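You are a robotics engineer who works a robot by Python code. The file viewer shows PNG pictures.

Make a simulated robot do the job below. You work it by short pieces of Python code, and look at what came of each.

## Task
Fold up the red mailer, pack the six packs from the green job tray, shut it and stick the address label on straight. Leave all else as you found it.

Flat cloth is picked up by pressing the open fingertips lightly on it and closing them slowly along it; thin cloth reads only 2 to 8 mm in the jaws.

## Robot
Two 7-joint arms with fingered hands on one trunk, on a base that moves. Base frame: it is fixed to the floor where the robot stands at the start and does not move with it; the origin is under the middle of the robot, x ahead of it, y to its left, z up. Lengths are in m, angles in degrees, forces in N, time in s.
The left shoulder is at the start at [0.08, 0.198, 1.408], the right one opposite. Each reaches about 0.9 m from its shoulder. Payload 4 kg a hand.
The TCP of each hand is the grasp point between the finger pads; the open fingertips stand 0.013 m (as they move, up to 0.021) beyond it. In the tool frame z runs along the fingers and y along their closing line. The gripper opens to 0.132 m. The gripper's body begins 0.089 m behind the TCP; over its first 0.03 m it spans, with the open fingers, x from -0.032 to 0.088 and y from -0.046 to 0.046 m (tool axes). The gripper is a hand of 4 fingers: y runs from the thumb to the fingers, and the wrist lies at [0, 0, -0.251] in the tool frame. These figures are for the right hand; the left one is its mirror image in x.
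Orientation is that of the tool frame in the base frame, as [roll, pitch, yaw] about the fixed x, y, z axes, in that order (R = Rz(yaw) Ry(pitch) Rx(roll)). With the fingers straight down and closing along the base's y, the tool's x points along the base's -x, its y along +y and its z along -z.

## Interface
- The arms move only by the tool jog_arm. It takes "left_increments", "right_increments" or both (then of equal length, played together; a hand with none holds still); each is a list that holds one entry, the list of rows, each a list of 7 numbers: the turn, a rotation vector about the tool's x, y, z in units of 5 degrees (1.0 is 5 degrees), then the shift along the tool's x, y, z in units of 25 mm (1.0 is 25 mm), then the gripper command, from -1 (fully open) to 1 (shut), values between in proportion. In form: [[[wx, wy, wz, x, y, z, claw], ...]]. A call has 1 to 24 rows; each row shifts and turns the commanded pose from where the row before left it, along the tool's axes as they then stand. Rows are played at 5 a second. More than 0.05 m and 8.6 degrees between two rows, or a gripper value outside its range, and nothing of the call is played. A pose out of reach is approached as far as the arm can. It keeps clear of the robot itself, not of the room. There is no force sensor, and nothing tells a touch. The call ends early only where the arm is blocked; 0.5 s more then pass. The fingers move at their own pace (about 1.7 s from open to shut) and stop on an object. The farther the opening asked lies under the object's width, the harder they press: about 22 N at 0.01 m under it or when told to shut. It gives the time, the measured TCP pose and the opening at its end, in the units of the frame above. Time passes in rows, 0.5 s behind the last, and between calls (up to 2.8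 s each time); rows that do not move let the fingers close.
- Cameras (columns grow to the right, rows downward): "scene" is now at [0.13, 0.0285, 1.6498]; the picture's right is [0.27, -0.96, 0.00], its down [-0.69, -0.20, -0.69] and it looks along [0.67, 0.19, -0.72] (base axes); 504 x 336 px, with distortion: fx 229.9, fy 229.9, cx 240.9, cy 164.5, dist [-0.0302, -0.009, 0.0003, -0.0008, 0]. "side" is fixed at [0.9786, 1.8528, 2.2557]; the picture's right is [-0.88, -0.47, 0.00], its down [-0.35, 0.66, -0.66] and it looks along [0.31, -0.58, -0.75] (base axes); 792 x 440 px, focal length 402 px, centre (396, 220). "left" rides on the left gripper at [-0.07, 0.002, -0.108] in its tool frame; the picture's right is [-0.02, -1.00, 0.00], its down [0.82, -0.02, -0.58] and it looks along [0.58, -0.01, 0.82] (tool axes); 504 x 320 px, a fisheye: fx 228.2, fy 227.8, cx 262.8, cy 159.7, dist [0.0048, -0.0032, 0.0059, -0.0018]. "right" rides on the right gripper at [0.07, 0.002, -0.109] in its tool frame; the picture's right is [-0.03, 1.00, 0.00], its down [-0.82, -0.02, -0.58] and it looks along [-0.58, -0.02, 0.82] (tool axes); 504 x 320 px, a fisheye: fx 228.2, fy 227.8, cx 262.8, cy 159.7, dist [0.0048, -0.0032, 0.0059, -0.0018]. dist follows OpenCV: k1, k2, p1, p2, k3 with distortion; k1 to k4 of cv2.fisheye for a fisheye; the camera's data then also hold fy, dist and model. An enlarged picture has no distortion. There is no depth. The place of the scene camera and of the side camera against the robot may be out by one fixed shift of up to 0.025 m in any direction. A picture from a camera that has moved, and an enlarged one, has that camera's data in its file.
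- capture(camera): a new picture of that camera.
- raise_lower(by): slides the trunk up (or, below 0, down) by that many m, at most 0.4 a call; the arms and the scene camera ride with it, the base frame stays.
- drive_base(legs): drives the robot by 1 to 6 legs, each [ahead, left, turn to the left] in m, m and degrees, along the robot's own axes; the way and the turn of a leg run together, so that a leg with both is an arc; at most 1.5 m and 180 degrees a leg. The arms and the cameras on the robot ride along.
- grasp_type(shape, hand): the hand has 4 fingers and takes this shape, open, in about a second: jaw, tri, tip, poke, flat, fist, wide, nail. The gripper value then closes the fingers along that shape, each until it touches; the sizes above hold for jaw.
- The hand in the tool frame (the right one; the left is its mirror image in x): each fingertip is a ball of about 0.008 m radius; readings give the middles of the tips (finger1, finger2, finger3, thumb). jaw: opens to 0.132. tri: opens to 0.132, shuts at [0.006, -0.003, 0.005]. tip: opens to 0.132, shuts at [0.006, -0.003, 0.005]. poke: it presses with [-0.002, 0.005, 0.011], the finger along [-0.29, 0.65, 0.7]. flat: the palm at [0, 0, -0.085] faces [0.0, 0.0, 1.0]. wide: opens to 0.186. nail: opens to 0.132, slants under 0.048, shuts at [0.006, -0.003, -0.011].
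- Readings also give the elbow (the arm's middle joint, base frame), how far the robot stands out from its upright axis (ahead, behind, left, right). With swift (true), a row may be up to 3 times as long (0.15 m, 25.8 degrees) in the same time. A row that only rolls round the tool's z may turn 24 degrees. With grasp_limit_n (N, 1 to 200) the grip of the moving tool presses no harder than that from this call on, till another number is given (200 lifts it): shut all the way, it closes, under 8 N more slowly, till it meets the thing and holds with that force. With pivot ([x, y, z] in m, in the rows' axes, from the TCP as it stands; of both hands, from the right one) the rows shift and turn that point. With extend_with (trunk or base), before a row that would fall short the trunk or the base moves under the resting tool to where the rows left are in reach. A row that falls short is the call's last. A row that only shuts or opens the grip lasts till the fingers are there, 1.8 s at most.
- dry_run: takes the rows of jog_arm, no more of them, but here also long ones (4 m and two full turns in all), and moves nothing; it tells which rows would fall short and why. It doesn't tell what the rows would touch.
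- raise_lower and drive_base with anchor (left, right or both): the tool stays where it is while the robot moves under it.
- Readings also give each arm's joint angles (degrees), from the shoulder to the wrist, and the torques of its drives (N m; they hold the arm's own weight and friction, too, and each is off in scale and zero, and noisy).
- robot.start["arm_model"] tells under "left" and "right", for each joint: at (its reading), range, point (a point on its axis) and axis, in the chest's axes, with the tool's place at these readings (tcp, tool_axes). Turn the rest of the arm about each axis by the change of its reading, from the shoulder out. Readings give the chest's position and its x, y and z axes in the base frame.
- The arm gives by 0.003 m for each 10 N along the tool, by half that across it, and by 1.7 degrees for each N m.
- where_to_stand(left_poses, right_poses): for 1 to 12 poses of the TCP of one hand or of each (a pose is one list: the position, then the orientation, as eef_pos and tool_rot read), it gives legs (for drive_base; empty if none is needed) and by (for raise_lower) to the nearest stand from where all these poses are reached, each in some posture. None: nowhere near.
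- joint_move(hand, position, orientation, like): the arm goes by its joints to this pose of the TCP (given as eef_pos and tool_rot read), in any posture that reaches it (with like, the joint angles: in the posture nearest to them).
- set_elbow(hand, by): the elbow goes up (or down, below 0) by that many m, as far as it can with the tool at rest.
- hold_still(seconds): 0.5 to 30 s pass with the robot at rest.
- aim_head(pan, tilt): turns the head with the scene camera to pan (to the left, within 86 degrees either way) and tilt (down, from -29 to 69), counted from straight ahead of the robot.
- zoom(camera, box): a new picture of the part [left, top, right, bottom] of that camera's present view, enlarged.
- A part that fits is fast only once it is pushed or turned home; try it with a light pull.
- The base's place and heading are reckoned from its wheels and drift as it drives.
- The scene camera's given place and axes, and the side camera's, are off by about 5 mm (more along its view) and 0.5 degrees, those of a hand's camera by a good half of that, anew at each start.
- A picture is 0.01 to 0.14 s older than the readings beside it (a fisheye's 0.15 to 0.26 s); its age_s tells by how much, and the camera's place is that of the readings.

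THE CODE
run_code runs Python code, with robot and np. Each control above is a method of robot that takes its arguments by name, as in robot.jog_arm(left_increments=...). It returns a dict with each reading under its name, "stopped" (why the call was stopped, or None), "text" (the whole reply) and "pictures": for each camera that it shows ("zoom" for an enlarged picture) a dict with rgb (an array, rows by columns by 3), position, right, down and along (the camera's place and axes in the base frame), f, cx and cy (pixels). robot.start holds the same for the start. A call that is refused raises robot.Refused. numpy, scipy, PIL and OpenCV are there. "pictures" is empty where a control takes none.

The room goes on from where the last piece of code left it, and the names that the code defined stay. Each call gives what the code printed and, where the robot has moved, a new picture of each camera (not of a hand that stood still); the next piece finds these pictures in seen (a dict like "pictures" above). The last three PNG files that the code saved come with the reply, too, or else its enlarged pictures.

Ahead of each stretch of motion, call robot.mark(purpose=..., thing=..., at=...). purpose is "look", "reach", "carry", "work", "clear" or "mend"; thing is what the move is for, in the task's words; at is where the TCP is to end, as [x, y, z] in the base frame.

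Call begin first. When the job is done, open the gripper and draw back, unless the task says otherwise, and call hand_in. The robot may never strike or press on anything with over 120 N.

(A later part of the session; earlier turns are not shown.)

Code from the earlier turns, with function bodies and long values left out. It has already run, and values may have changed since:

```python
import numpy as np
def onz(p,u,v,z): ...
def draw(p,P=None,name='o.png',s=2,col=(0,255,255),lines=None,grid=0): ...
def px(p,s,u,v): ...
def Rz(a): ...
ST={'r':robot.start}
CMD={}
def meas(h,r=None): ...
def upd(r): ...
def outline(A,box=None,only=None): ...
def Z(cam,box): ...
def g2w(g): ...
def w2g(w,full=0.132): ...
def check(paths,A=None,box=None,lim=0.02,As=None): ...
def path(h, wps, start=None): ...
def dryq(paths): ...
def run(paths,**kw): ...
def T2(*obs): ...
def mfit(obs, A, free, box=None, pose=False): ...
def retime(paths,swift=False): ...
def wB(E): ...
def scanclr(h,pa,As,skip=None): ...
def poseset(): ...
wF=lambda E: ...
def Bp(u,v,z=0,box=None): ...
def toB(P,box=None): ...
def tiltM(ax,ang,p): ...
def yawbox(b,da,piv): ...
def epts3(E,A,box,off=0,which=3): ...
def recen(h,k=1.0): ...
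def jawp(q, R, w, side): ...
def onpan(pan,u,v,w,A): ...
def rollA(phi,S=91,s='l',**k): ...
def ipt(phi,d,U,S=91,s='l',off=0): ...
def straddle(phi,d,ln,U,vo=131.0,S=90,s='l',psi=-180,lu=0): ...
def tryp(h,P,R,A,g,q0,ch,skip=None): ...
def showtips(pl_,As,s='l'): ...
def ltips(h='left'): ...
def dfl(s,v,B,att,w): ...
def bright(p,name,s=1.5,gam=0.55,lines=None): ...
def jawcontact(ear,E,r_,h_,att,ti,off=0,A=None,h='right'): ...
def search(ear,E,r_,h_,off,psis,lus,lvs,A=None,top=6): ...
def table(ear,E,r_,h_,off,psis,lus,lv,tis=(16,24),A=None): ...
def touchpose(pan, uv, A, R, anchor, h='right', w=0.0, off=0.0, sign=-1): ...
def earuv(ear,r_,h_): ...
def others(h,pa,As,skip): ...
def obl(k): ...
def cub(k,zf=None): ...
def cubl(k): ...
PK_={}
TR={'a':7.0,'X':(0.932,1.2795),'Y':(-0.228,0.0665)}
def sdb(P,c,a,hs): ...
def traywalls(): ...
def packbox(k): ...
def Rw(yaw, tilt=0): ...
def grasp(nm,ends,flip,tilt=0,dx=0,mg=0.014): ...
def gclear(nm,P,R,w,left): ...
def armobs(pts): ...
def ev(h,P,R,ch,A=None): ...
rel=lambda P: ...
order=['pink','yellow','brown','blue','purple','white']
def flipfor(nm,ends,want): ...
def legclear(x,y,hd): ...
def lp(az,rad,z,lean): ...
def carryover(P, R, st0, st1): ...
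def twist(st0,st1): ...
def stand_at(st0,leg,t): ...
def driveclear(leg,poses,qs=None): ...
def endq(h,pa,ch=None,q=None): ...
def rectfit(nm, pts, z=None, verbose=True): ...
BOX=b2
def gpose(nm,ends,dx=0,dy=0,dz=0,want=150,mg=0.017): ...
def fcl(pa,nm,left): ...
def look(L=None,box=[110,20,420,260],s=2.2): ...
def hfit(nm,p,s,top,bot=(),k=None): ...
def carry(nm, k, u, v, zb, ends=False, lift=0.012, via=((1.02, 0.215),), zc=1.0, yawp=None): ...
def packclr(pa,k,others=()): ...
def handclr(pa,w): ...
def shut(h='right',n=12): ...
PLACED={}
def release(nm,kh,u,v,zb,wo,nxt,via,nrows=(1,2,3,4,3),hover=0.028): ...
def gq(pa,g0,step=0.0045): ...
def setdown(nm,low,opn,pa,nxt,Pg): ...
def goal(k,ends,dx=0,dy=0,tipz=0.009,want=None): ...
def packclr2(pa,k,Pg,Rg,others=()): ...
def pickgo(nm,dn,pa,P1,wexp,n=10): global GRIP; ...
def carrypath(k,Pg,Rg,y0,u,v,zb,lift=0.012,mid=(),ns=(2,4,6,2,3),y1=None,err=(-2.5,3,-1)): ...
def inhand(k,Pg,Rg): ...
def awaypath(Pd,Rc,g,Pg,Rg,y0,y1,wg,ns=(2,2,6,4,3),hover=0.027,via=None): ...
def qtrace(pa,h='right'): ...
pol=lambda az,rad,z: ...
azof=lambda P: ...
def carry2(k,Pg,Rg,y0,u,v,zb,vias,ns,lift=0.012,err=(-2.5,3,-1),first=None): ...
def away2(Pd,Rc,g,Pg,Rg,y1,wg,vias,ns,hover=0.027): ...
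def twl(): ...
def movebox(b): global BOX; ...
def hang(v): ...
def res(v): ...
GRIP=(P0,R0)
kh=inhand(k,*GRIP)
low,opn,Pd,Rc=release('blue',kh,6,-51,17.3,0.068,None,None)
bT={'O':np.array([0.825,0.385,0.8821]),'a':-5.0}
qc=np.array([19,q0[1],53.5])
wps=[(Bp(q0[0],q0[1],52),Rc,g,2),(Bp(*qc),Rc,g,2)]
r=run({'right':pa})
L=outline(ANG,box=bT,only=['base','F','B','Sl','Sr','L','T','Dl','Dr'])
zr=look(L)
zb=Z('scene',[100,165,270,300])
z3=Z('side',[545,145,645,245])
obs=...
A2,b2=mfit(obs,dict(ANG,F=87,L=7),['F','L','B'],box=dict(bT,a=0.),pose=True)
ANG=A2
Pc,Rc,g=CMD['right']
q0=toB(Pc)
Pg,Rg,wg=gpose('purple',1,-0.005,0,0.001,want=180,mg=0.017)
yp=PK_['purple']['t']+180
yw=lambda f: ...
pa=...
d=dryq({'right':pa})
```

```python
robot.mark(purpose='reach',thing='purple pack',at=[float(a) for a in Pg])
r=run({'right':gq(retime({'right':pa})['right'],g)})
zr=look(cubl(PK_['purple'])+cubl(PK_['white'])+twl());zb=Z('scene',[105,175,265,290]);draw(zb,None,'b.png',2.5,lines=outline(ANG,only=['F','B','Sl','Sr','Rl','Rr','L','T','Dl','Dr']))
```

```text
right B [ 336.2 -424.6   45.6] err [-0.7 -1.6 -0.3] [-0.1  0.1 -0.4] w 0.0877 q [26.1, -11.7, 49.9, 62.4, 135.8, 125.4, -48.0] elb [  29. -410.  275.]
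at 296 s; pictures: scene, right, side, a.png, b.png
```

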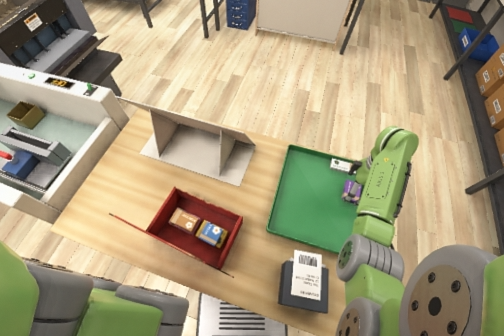

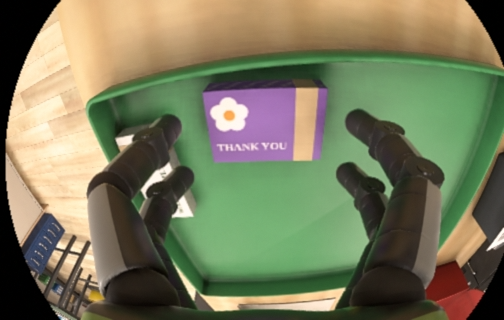

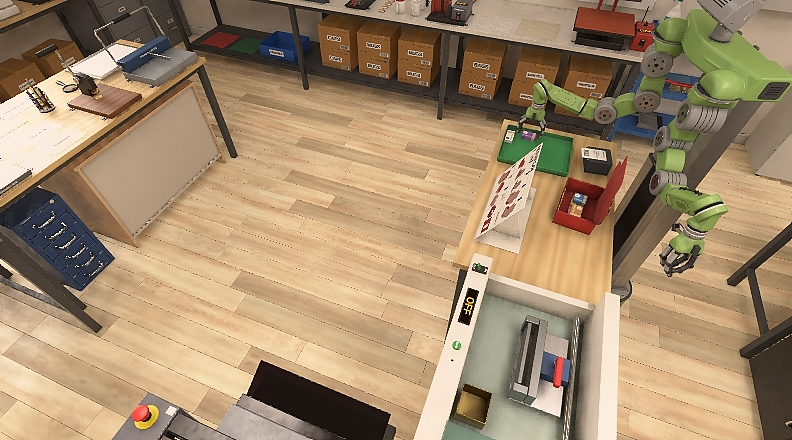

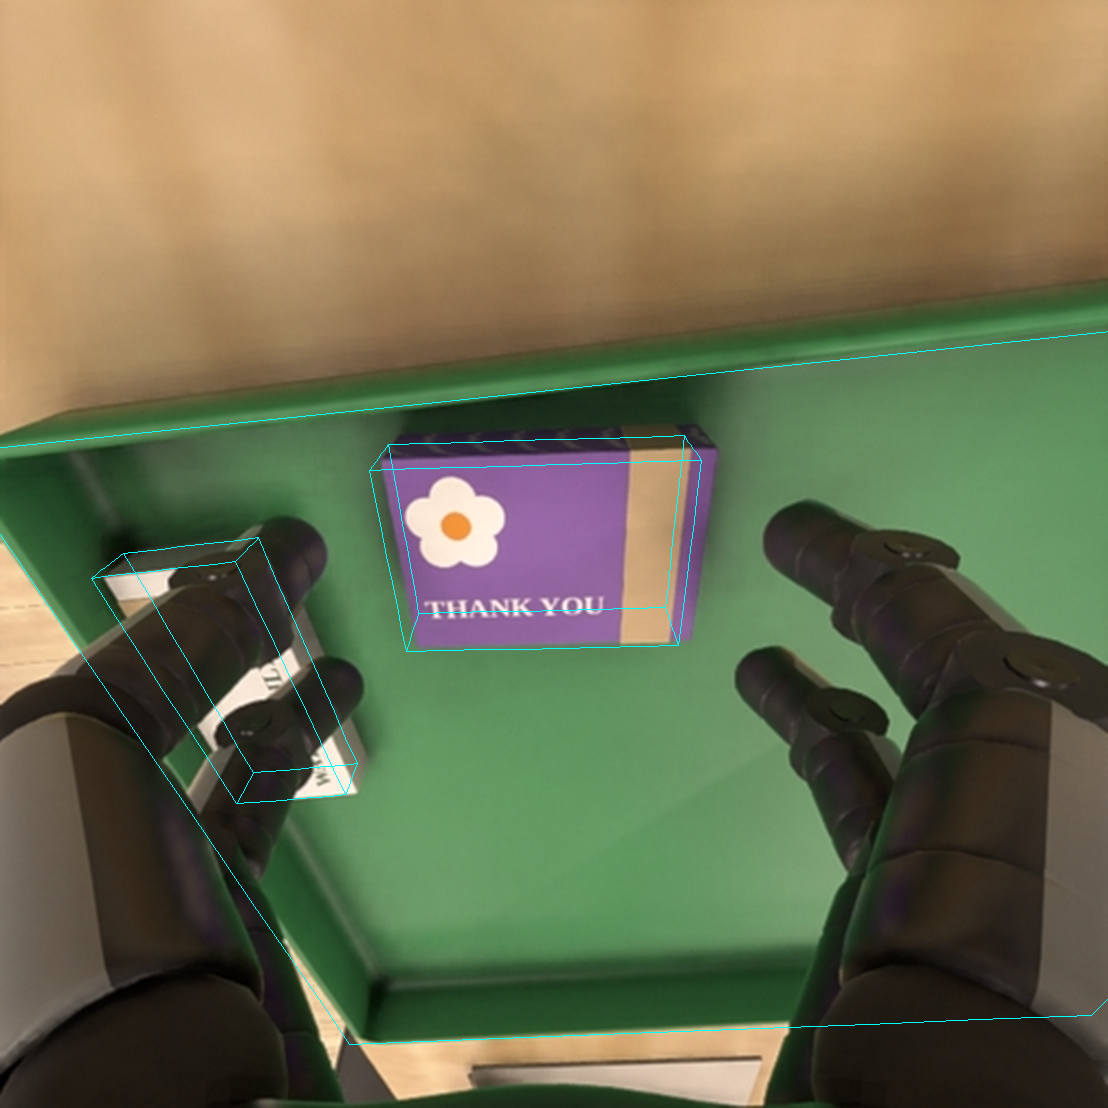

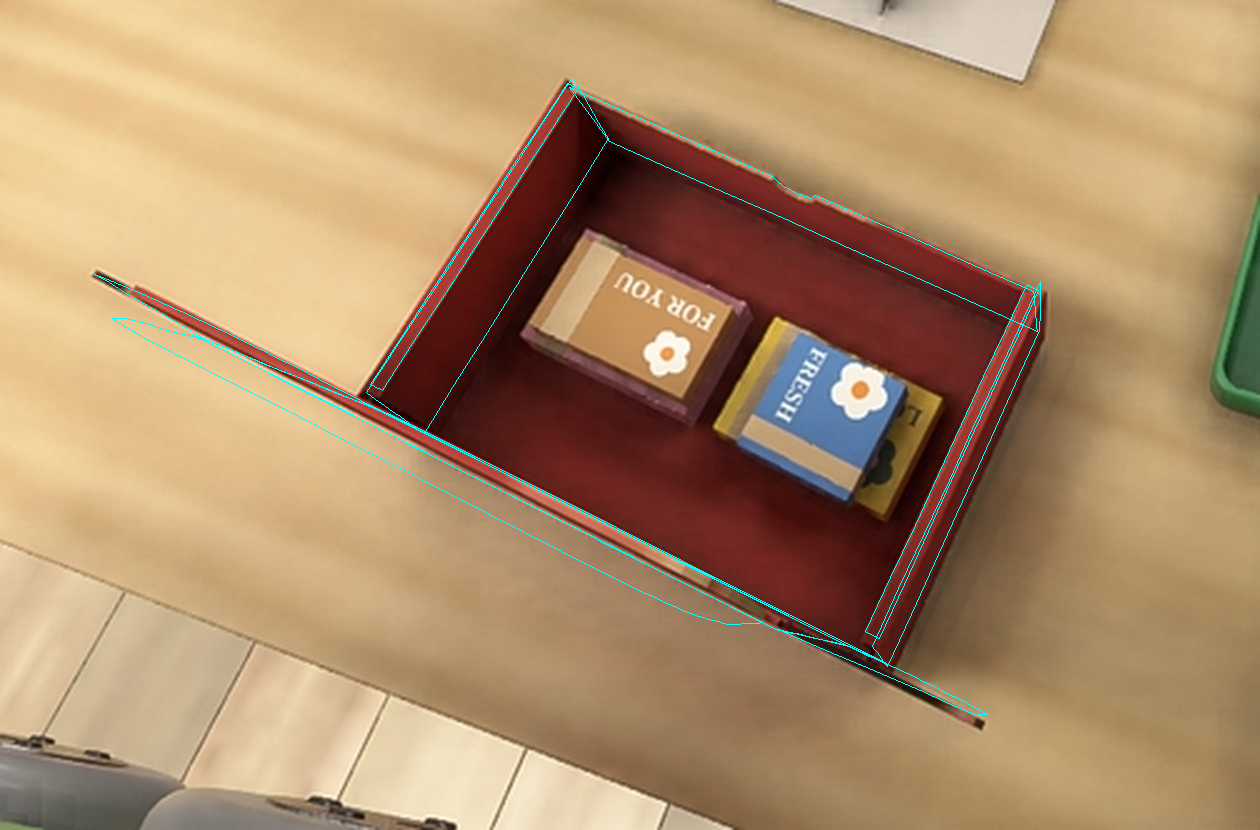

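```python
obs=[(zb,2.5,'F',(152.5,118.5),(577,88)),(zb,2.5,'F',(152.5,-118.5),(1043,292)),(zb,2.5,'F',(141.5,0),(792,196)),(zb,2.5,'Dl',(-278,174.5),(95,274)),(zb,2.5,'Dr',(-278,-174.5),(983,724)),
(zb,2.5,'Rl',(76.5,194),(566,82)),(zb,2.5,'Rr',(76.5,-194),(1045,296)),(zb,2.5,'Rl',(-76.5,194),(362,388)),(zb,2.5,'base',(80,114),(612,149)),(zb,2.5,'base',(80,-120.5),(1045,338)),(zb,2.5,'T',(-374.5,84),(165,306)),
(z3,2,'base',(80,120.5),(417,682)),(z3,2,'base',(-80,120.5),(741,794)),(z3,2,'Dr',(-278,-174.5),(1013,143))]
A2,b2=mfit(obs,dict(ANG,B=85),['F','L','T'],pose=True);print(b2)
BOX=b2;ANG=A2
draw(zb,None,'b.png',2.5,lines=outline(ANG,only=['F','B','Sl','Sr','Rl','Rr','L','T','Dl','Dr'])+cubl(PLACED['blue'])+cubl(PLACED['brown']))
for n in('blue','brown'):print(toB([PLACED[n]['x'],PLACED[n]['y'],PLACED[n]['z']]))
k=hfit('purple',zr,2.2,[(382,460),(718,448),(691,640),(414,646)])
P0,R0=meas('right');print((np.array([k['x'],k['y'],k['z']])-P0)@R0)
print([np.round(onz(*px(zr,2.2,*c),0.913)@Rz(7),4)[:2] for c in((100,432),(500,388),(1000,326),(20,560),(320,985))])
```

```text
[-1.7 -1.4 -0.2] {'F': 92.1, 'L': 1.5, 'T': 3.4} [-1.6 -0.3 -2.4  0.3  3.7 -0.6  0.6  0.6 -1.8 -1.   1.   1.8 -1.9 -0.2  3.5 -0.   3.5 -1.2 -0.8 -0.6  0.2  0.2  0.6  1.9  2.   1.4 -0.2  1. ]
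{'O': array([0.8269, 0.3806, 0.8821]), 'a': 1.013738660751239}
[  0.4819 -49.8735  17.5167]
[ 1.554  49.4442 23.4005]
purple [-3.  -2.7  0.7  0. ] res [-0.8 -0.2  0.1  0.8  0.2 -0.4  0.7 -0.3]
[0.0059 0.0022 0.0425]
[array([ 1.2457, -0.2251]), array([ 1.164 , -0.2254]), array([ 1.0714, -0.227 ]), array([ 1.2795, -0.1995]), array([1.2753, 0.006 ])]
at 296 s; pictures: b.png
```

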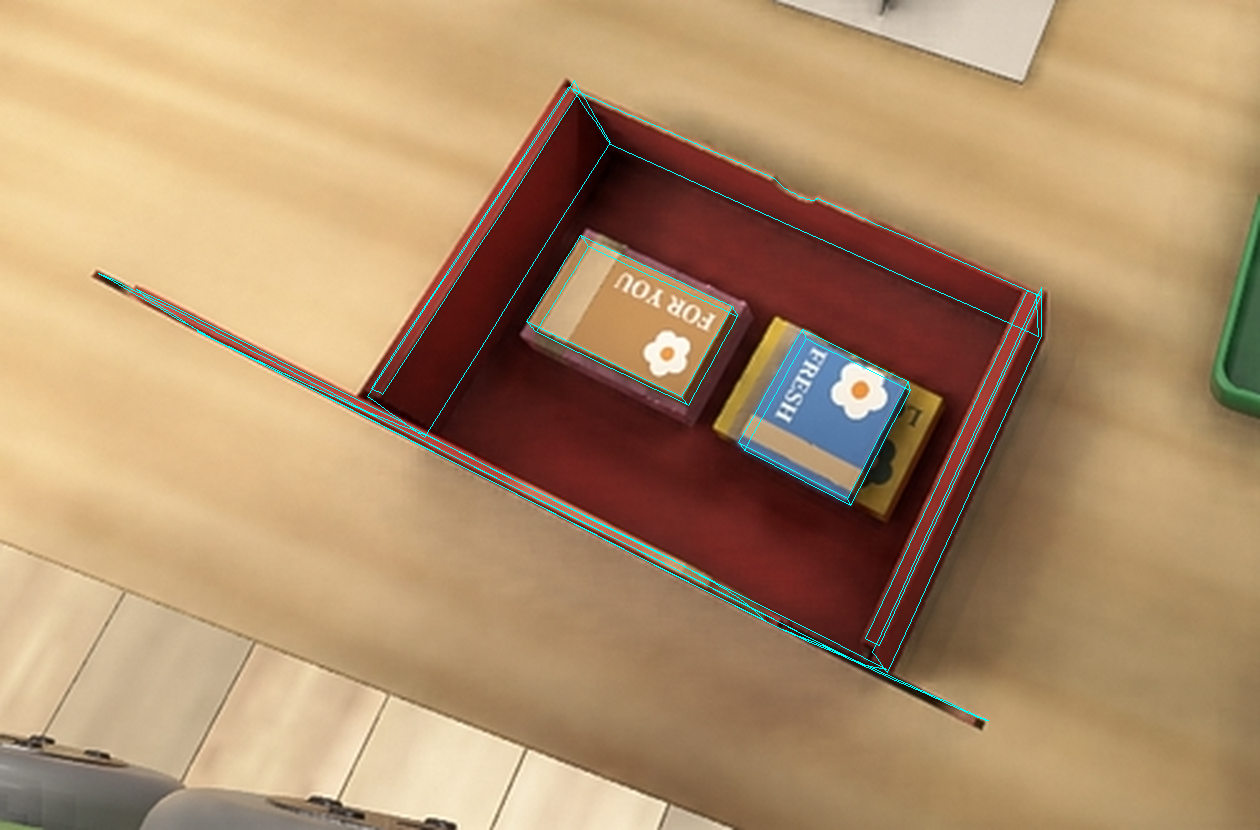

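```python
TR.update(Y=(-0.2255,0.0668),X=(0.932,1.2785))
recen('right');k['z']=0.8845;Pg,Rg,y0=goal(k,1,0,-0.002,0.0088);dn=path('right',[(Pg,Rg,None,3)])
pa,P1,o=carry2(k,Pg,Rg,y0,-2,-50,33.5,[pol(12,0.39,0.962),pol(45,0.36,1.0)],(2,3,5,4,2,2),first=[0.0,0.003,0.028],err=(1,1,0))
packclr2(pa,k,Pg,Rg,order[5:]);fcl(dn,'purple',order[5:]);qtrace(dn+pa);check({'right':dn+[(P,R,w2g(0.072)) for P,R,g in pa]},lim=0.03);d=dryq({'right':dn+pa});print(d)
def gaps():
    T=np.array(ST['r']['right_fingertips']);return np.round([(T[0,1]-T[3,1])*1000-16,(T[1,1]-T[2,1])*1000-16],1)
def pick2(nm,dn,pa,P1,wexp,ncut,n=10):
    global GRIP
    robot.mark(purpose='reach',thing=nm+' pack',at=[float(a) for a in dn[-1][0]])
    r=run({'right':dn});print(r['right_joint torques']);w=shut(n=n);GRIP=meas('right')
    if not(np.abs(gaps()-wexp*1000+3).max()<6):print('unexpected width',gaps());return
    robot.mark(purpose='carry',thing=nm+' pack',at=[float(a) for a in P1])
    r=run(retime({'right':pa[:ncut]}));print(gaps());return r
r=pick2('purple',dn,pa,P1,k['a'],9);kh=inhand(k,*GRIP);zr=look(cubl(kh))
```

```text
pack: wR13 wR15 wR35 white60 white74 white92 wL72 wL64 wL70 card68 Sr44 Rr30 Rr30 F35 Rr38 blue36 blue23 blue13
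wR13 wR11 wR8
radius/q2 407/-11 407/-10 407/-9 407/-10 407/-11 403/-13 396/-15 390/-16 384/-18 376/-20 369/-22 364/-23 360/-23 353/-24 347/-24 348/-23 354/-21 361/-18 365/-15 365/-14 362/-14
21 rows; right/tip/tray -22@2, right/fing/tray -10@2, right/tip/table 5@2 {'right': array([-56., -14.,  38.,  84., 127., 139.,  27.])}
every row is in reach
right B [ 340.8 -426.9   17.3] err [1.7 1.2 1.1] [ 0.  -0.  -0.4] w 0.0875 q [26.8, -9.4, 44.8, 61.2, 139.7, 119.0, -44.9] elb [  36. -411.  268.]
[0.93, 7.02, 11.43, 6.47, -0.15, 0.01, 0.4]
shut None 0.0707 [[18.1, 41.8, 4.4], [-18.0, 42.9, 5.0], [-17.4, -43.5, 4.3], [17.0, -44.2, 4.7]]
right B [ 226.8 -183.5  117.8] err [3.3 4.3 2.3] [ 0.   0.  -0.3] w 0.0699 q [-13.3, -22.8, 62.5, 72.2, 121.8, 145.7, -21.8] elb [ -10. -362.  289.]
[70. 69.]
at 301 s; pictures: scene, right, side, a.png
```

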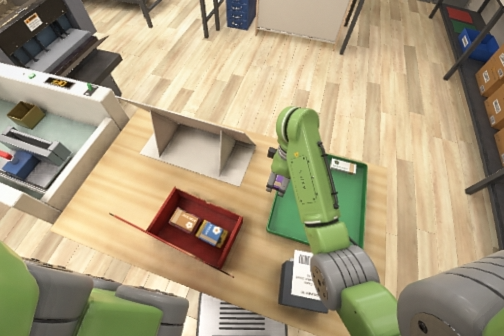

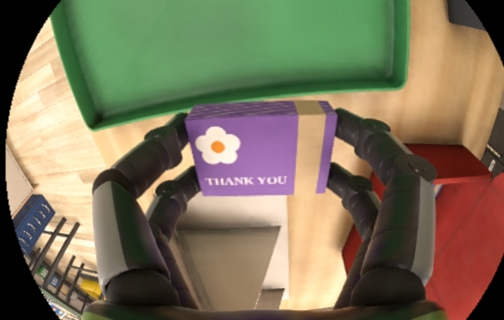

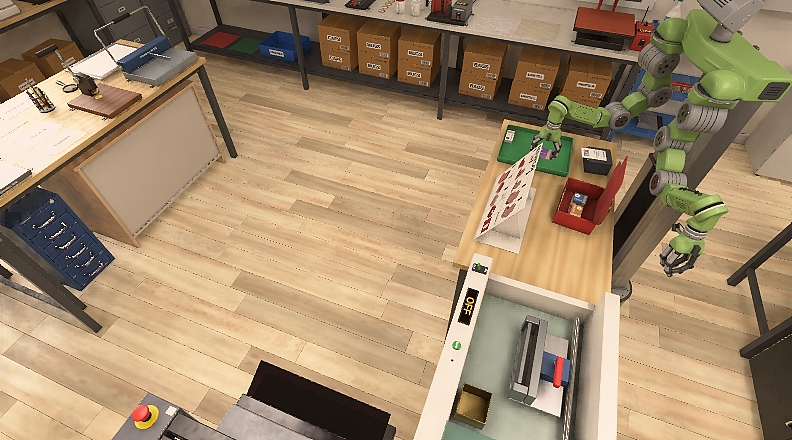

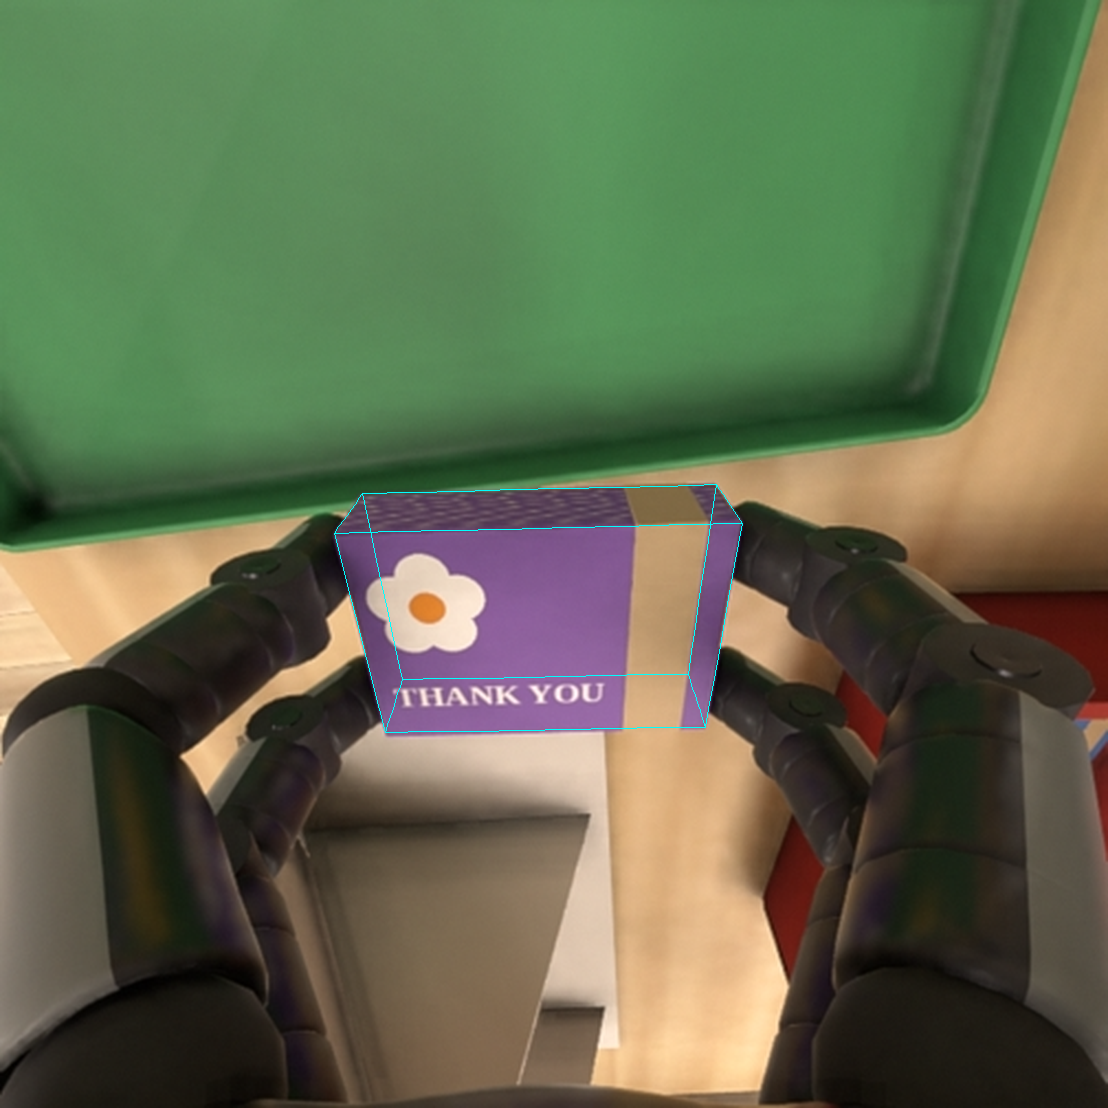

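```python
rest=[(P-np.array([0.003,0.001,0.001])*min(1,(i+1)/3),R,g_) for i,(P,R,g_) in enumerate(pa[9:])]
r=run(retime({'right':rest}));kh=inhand(k,*GRIP);print(toB([kh['x'],kh['y'],kh['z']]),gaps())
zr=look(cubl(kh)+cubl(PLACED['blue'])+outline(ANG,only=['F','B']))
```

```text
right B [ -6.1 -50.2  59.1] err [-0.1  1.7  0.8] [0.3 0.  0.2] w 0.0697 q [-56.5, -16.8, 42.2, 82.0, 128.7, 136.4, 28.8] elb [ -55. -350.  255.]
[ -6.1086 -52.248   46.5782] [70. 69.]
at 304 s; pictures: scene, right, side, a.png
```

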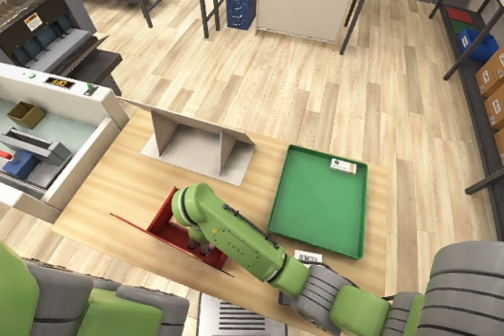

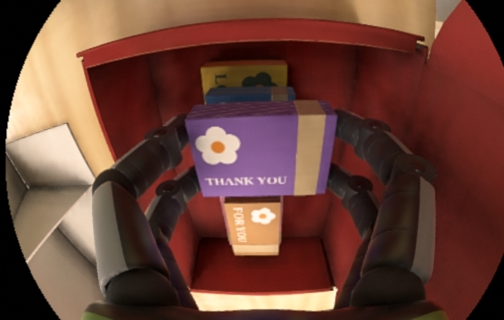

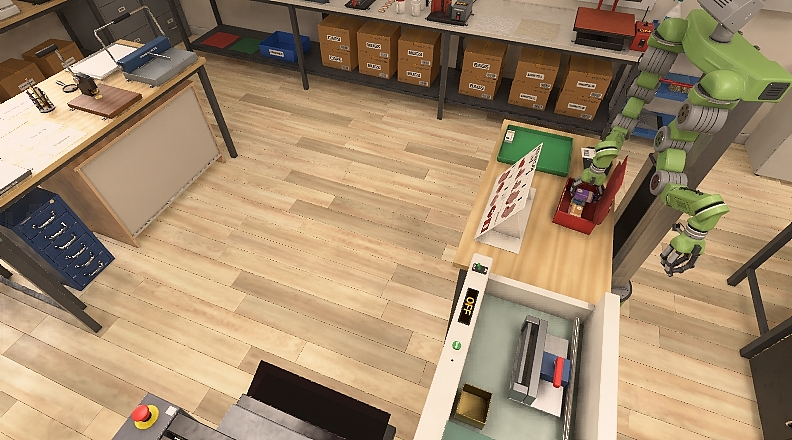

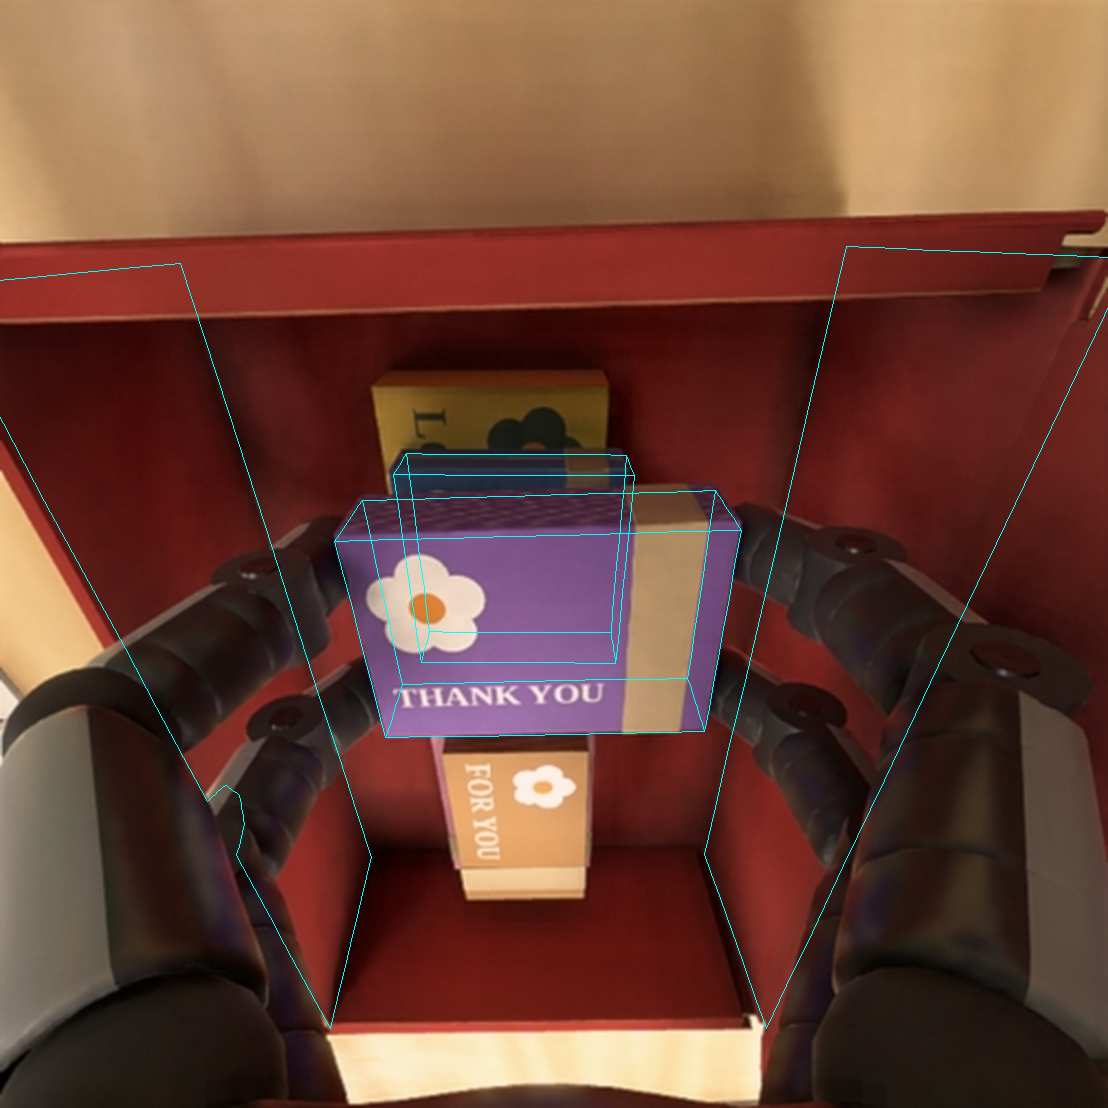

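```python
recen('right',0.7)
low,opn,Pd,Rc=release('purple',kh,-1.5,-50,33.5,0.084,None,None)
PK_['white']['x']-=0.001;PK_['white']['y']-=0.0015
Pg,Rg,wg=gpose('white',1,0.018,0.002,0.0,want=100,mg=0.0125);print(gclear('white',Pg,Rg,wg,order[5:]),azof(Pg),wg)
pa=away2(Pd,Rc,opn[-1][2],Pg,Rg,PK_['white']['t']+180,wg,[pol(50,0.355,1.0),pol(15,0.44,0.98)],(2,2,4,6,4),hover=0.033)
qtrace(low+pa);scanclr('right',low+opn+pa[:6],[ANG]);check({'right':low+opn+pa},lim=0.035);fcl(pa,'white',order[5:]);d=dryq({'right':low+opn+pa});print(d)
```

```text
('wR', 2.2) 4.5253438089228295 0.10324400980710621
radius/q2 363/-15 364/-15 364/-16 364/-16 363/-18 361/-20 355/-21 349/-23 349/-24 355/-23 363/-21 375/-18 391/-14 408/-9 426/-4 441/0 453/4 465/8 475/11 482/13
0:Ir36 1:base32 2:F9 3:F9 4:L16 5:L20 6:F27 7:F26 8:Rr34
21 rows; right/tip/tray 2@20, right/fing/F 9@2, right/fing/B 14@2 {'right': array([ 20.,  13.,  26.,  60., 136., 125.,  43.])}
wN130 wN133 wN137 wN138 wN123 wL103 wL83 wL73 wL72 wL72 wL67 wL63 wL68 white68 wF55 wF41 wF26 wF13
every row is in reach
at 304 s; pictures: scene, side
```

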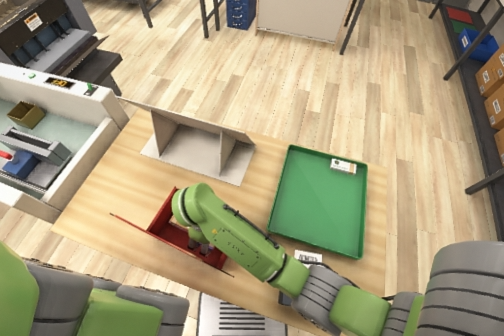

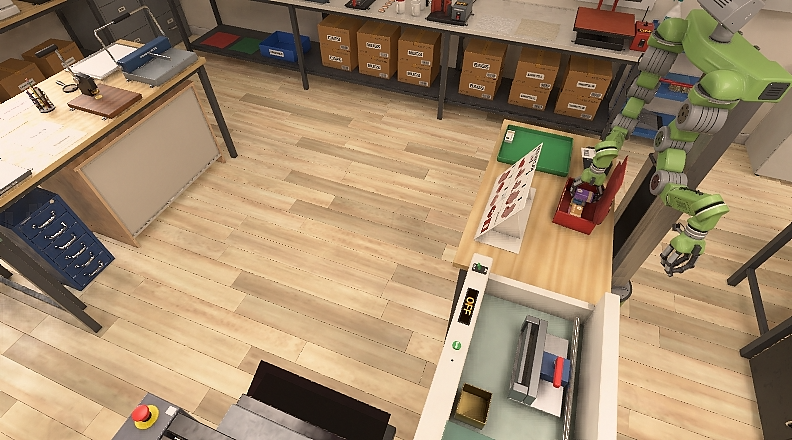

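```python
def gq(pa,g0,step=0.0045):
    ws=np.array([g2w(x[2]) for x in pa]);w0=g2w(g0);out=[];cur=w0;idx=[]
    for i,w_ in enumerate(ws):
        if abs(w_-cur)>=step:cur=w_;idx.append(i)
        out.append(cur)
    out=np.array(out)
    if abs(out[-1]-ws[-1])>1e-6:
        j=idx[-1] if idx else int(np.argmax(np.abs(ws-w0)>1e-6));out[j:]=ws[-1]
    return [(P,R,w2g(w_)) for (P,R,_),w_ in zip(pa,out)]
r=setdown('purple',low,opn,pa,'white pack',Pg)
zr=look(cubl(PK_['white'])+twl());zb=Z('scene',[105,175,265,290]);draw(zb,None,'b.png',2,lines=outline(ANG,only=['F','B','Rl','Rr','L','T'])+cubl(PLACED['purple']));print(r['right_fingertips'])
```

```text
right B [ -0.6 -46.7  46.3] err [0.9 1.8 0.5] [0.3 0.  0.2] w 0.0814 q [-55.8, -15.2, 39.5, 81.2, 131.0, 133.0, 30.4] elb [ -56. -347.  250.]
right B [ 416.  -377.6   45.8] err [ 2.7  0.1 -3.1] [ 0.2  0.2 -0. ] w 0.1022 q [20.7, 13.7, 25.2, 61.4, 136.3, 125.0, 42.1] elb [ 110. -397.  281.]
[[0.0182, 0.0588, 0.0049], [-0.0178, 0.0594, 0.0052], [-0.0185, -0.0595, 0.005], [0.0184, -0.0594, 0.0047]]
at 311 s; pictures: scene, right, side, a.png, b.png
```

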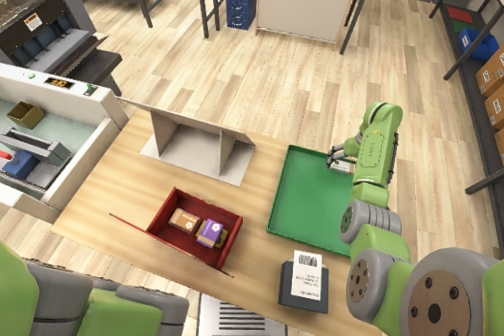

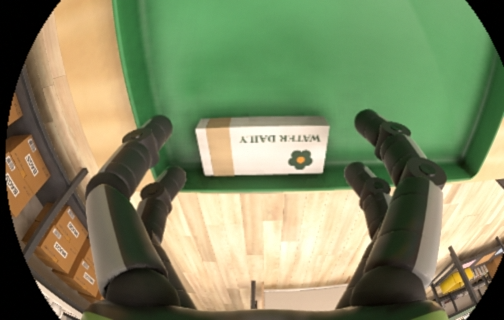

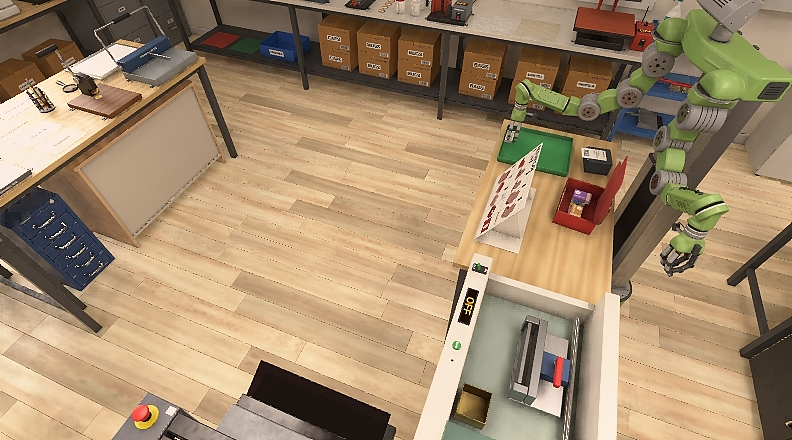

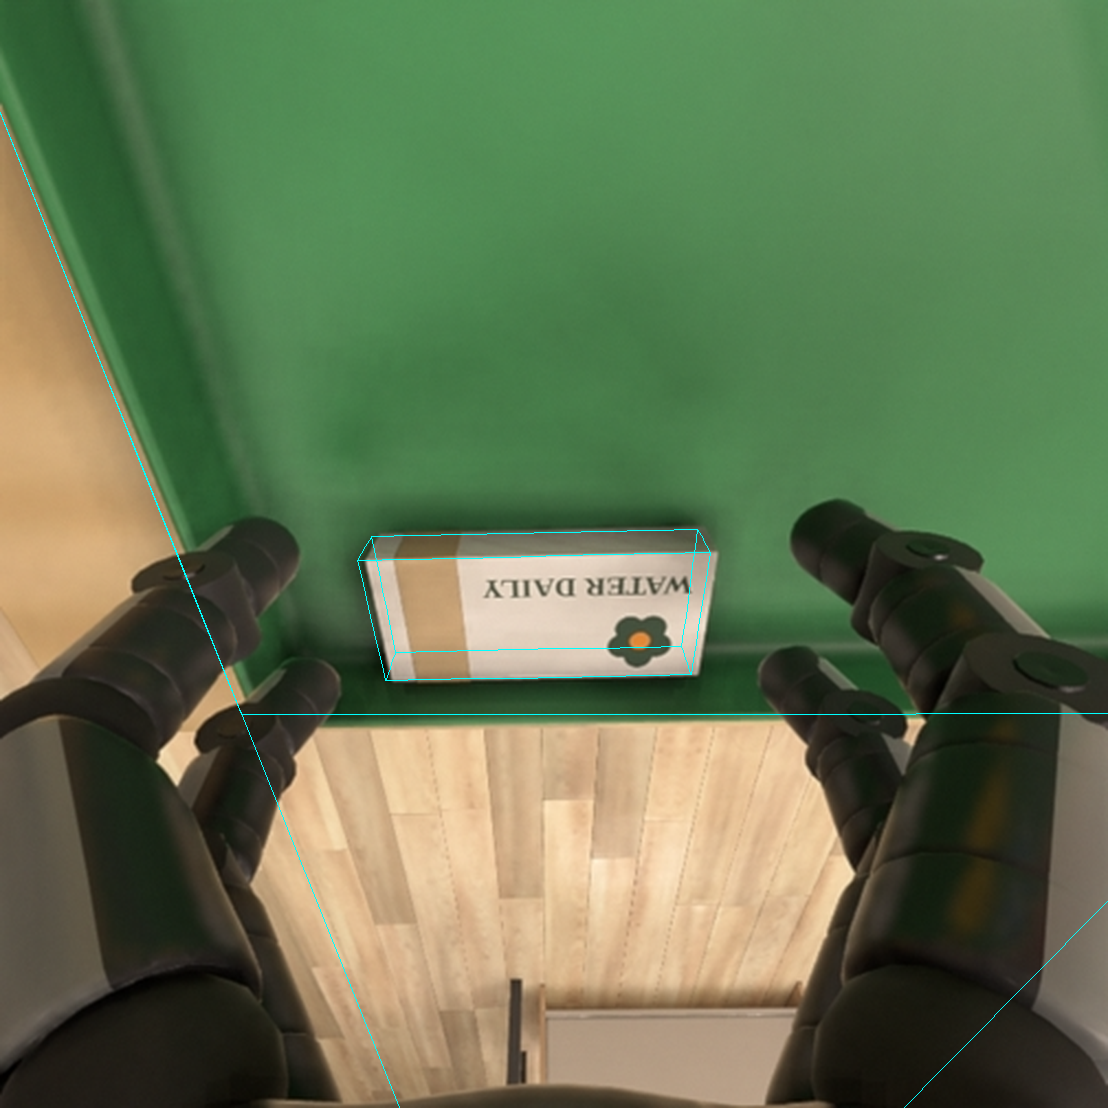

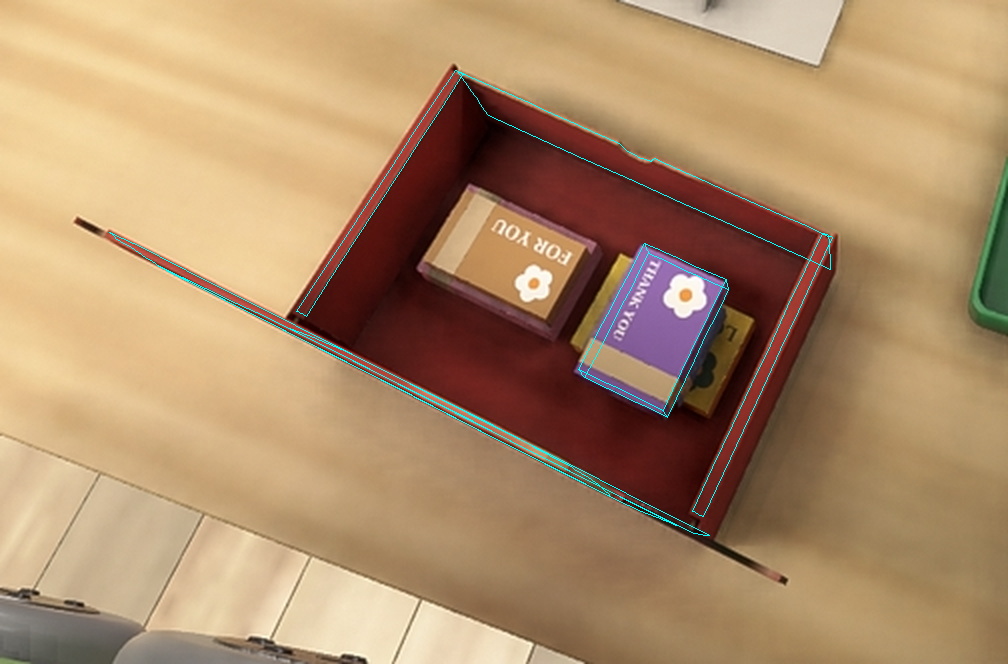

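```python
k=hfit('white',zr,2.2,[(363,560),(718,552),(699,675),(390,681)],[(375,535),(706,527)])
print([np.round(onz(*px(zr,2.2,*c),0.913)@Rz(7),4)[:2] for c in((10,105),(100,320),(180,525),(400,722),(700,719))])
print(np.round(np.c_[cub(k)[0]]@Rz(7),4))
P0,R0=meas('right');print((np.array([k['x'],k['y'],k['z']])-P0)@R0)
print(T2((zr,2.2,640,640),(Z('side',[495,115,545,165]),1,0,0)) if 0 else '')
```

```text
white [-1.2  1.5  1.3  0. ] res [-0.3 -0.2  0.3 -0.3 -0.2 -0.1 -0.  -0.   0.3  0.3 -0.2  0.4]
[array([ 1.1526, -0.2234]), array([ 1.1817, -0.2224]), array([ 1.2219, -0.2222]), array([ 1.2812, -0.1817]), array([ 1.2803, -0.0974])]
[[ 1.2768 -0.1866  0.9002]
 [ 1.237  -0.1875  0.9002]
 [ 1.2348 -0.0968  0.9002]
 [ 1.2746 -0.0959  0.9002]]
[-0.0145 -0.0002  0.0421]
at 311 s; pictures: none, as the robot has not moved
```

```python
recen('right');k['z']=0.8845;Pg,Rg,y0=goal(k,1,0.0185,0.0006,0.0078)
b_=np.array([0.0,0.0,-0.0005]);dn=path('right',[(Pg+b_+[0,0,0.02],Rg,None,2),(Pg+b_,Rg,None,3)])
robot.mark(purpose='reach',thing='white pack',at=[float(a) for a in Pg])
r=run({'right':dn});print(np.round((meas('right')[0]-Pg)@Rg*1000,1),r['right_fingertips'],r['right_joint torques'])
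zr=look(cubl(k)+twl());z3=Z('side',[495,115,545,160]);draw(z3,None,'c.png',1.5,lines=cubl(k))
```

```text
right B [ 410.3 -376.9   15.5] err [-1.5  0.7  0.8] [ 0.1  0.2 -0.1] w 0.1022 q [20.5, 14.4, 21.2, 60.4, 140.2, 118.3, 46.2] elb [ 101. -396.  273.]
[ 1.4  0.9 -0.3] [[0.0182, 0.0588, 0.0049], [-0.0178, 0.0594, 0.0052], [-0.0185, -0.0595, 0.005], [0.0184, -0.0594, 0.0047]] [1.7, 11.25, 12.29, 6.04, -0.1, 0.05, 0.33]
at 312 s; pictures: scene, right, side, a.png, c.png
```

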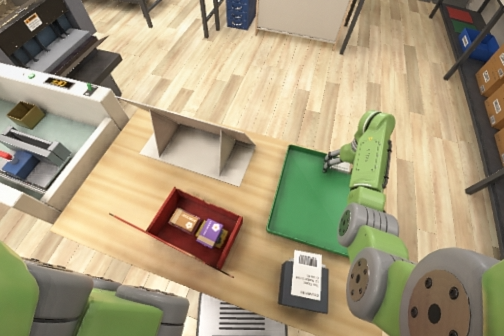

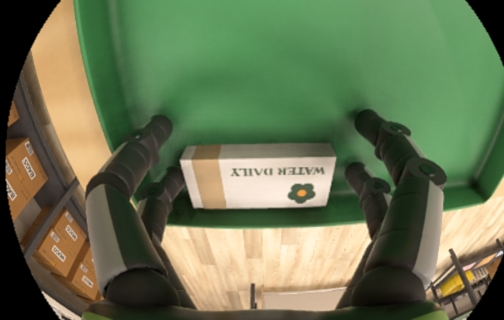

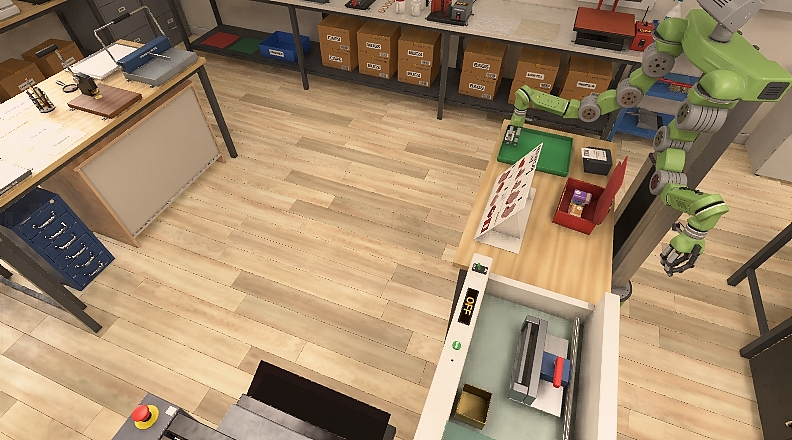

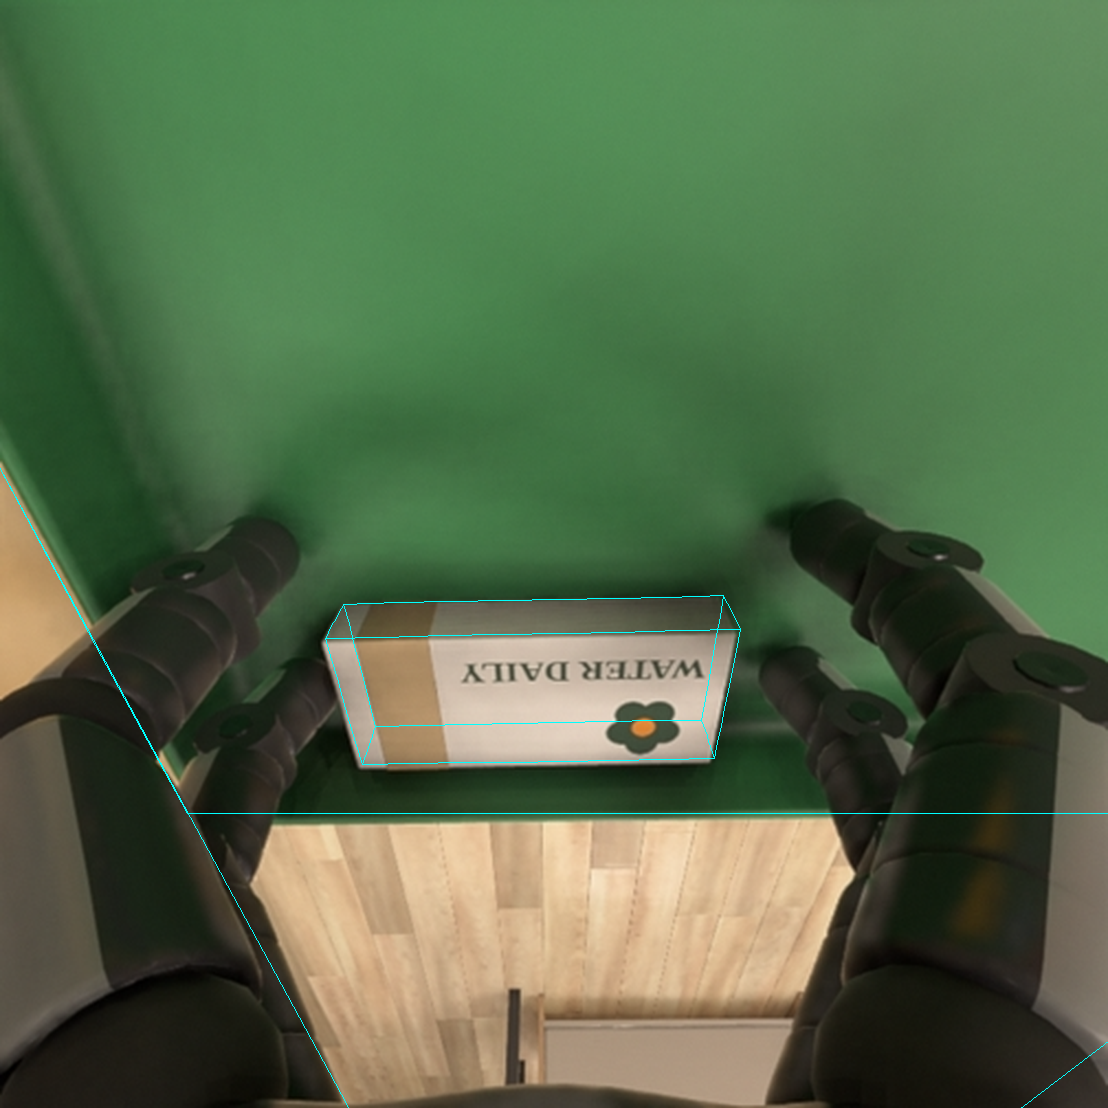

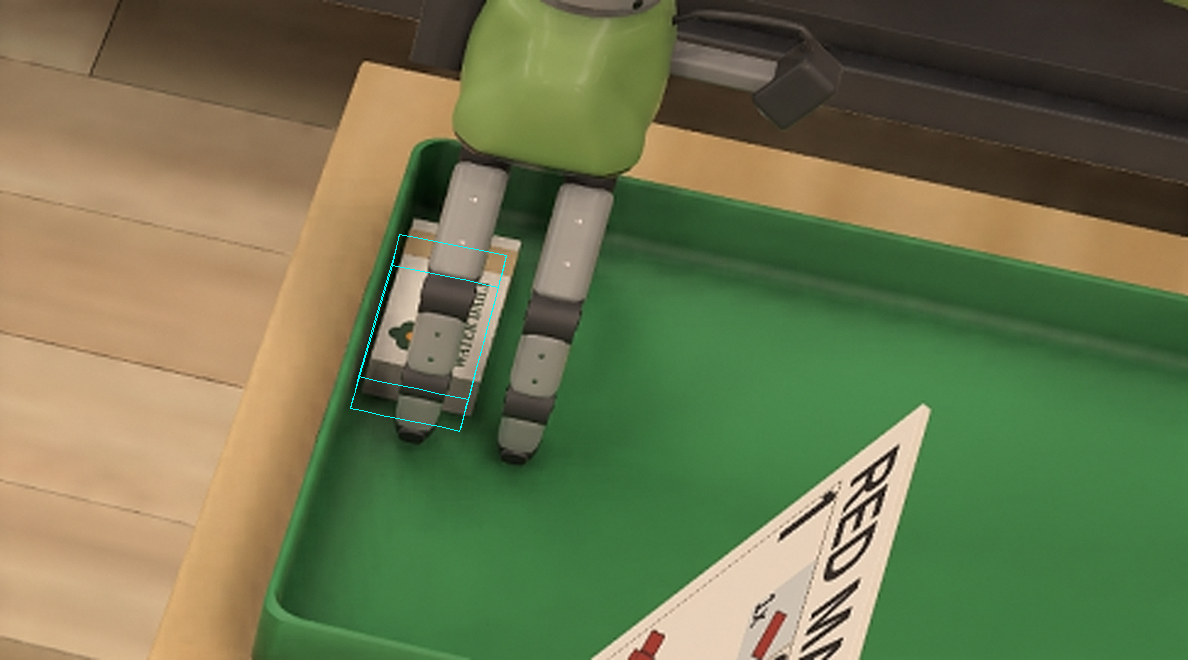

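```python
gw=w2g(0.079)
r=upd(robot.jog_arm(right_increments=[[[0,0,0,0,0,0,gw]]],grasp_limit_n=12));CMD['right'][2]=gw;print(r['right_fingertips'],gaps());GRIP=meas('right');recen('right')
Pg,Rg=CMD['right'][:2]
pa,P1,o=carry2(k,Pg,Rg,y0,-4,48,38,[pol(13,0.43,0.975),pol(45,0.355,1.0)],(3,4,6,5,2,2),first=[-0.012,0.002,0.034],err=(2,2,1))
pa=[(P,R,gw) for P,R,_ in pa]
packclr2(pa,k,Pg,Rg);qtrace(pa);check({'right':[(P,R,w2g(0.087)) for P,R,g in pa]},lim=0.03);d=dryq({'right':pa});print(d)
if 83<gaps()[1]<92 and 'short' not in d:
    robot.mark(purpose='carry',thing='white pack',at=[float(a) for a in P1])
    r=run(retime({'right':pa[:11]}));print(gaps());kh=inhand(k,*GRIP);zr=look(cubl(kh))
```

```text
[[0.0179, 0.0485, 0.0055], [-0.0184, 0.0518, 0.0055], [-0.0186, -0.0509, 0.0053], [0.0183, -0.0472, 0.0053]] [79.7 86.7]
pack: wF2 wF6 wF12 wF21 wF34 wF47 wF60 wF73 wL69 wL65 wL69 wL72 card68 Sr46 F32 F32 F32 F32 F32 brown30 brown19 brown10
radius/q2 475/13 470/12 465/10 458/7 450/5 440/1 429/-2 415/-5 399/-10 383/-14 369/-18 359/-21 354/-22 355/-21 365/-18 383/-13 404/-8 420/-4 431/-0 437/2 437/3 437/3
22 rows; right/tip/tray -20@0, right/fing/tray 0@0, right/fing/L 9@21, right/fing/B 9@21, right/arm/T 28@21 {'right': array([-58.,   3.,  31.,  72., 130., 135.,  32.])}
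every row is in reach
right B [ 251.  -220.9  117. ] err [-0.9 -1.3  2.8] [ 0.1  0.1 -0.2] w 0.0821 q [-6.1, -20.4, 57.2, 76.6, 118.6, 149.8, 7.3] elb [  -2. -372.  279.]
[80.  84.5]
at 318 s; pictures: scene, right, side, a.png
```

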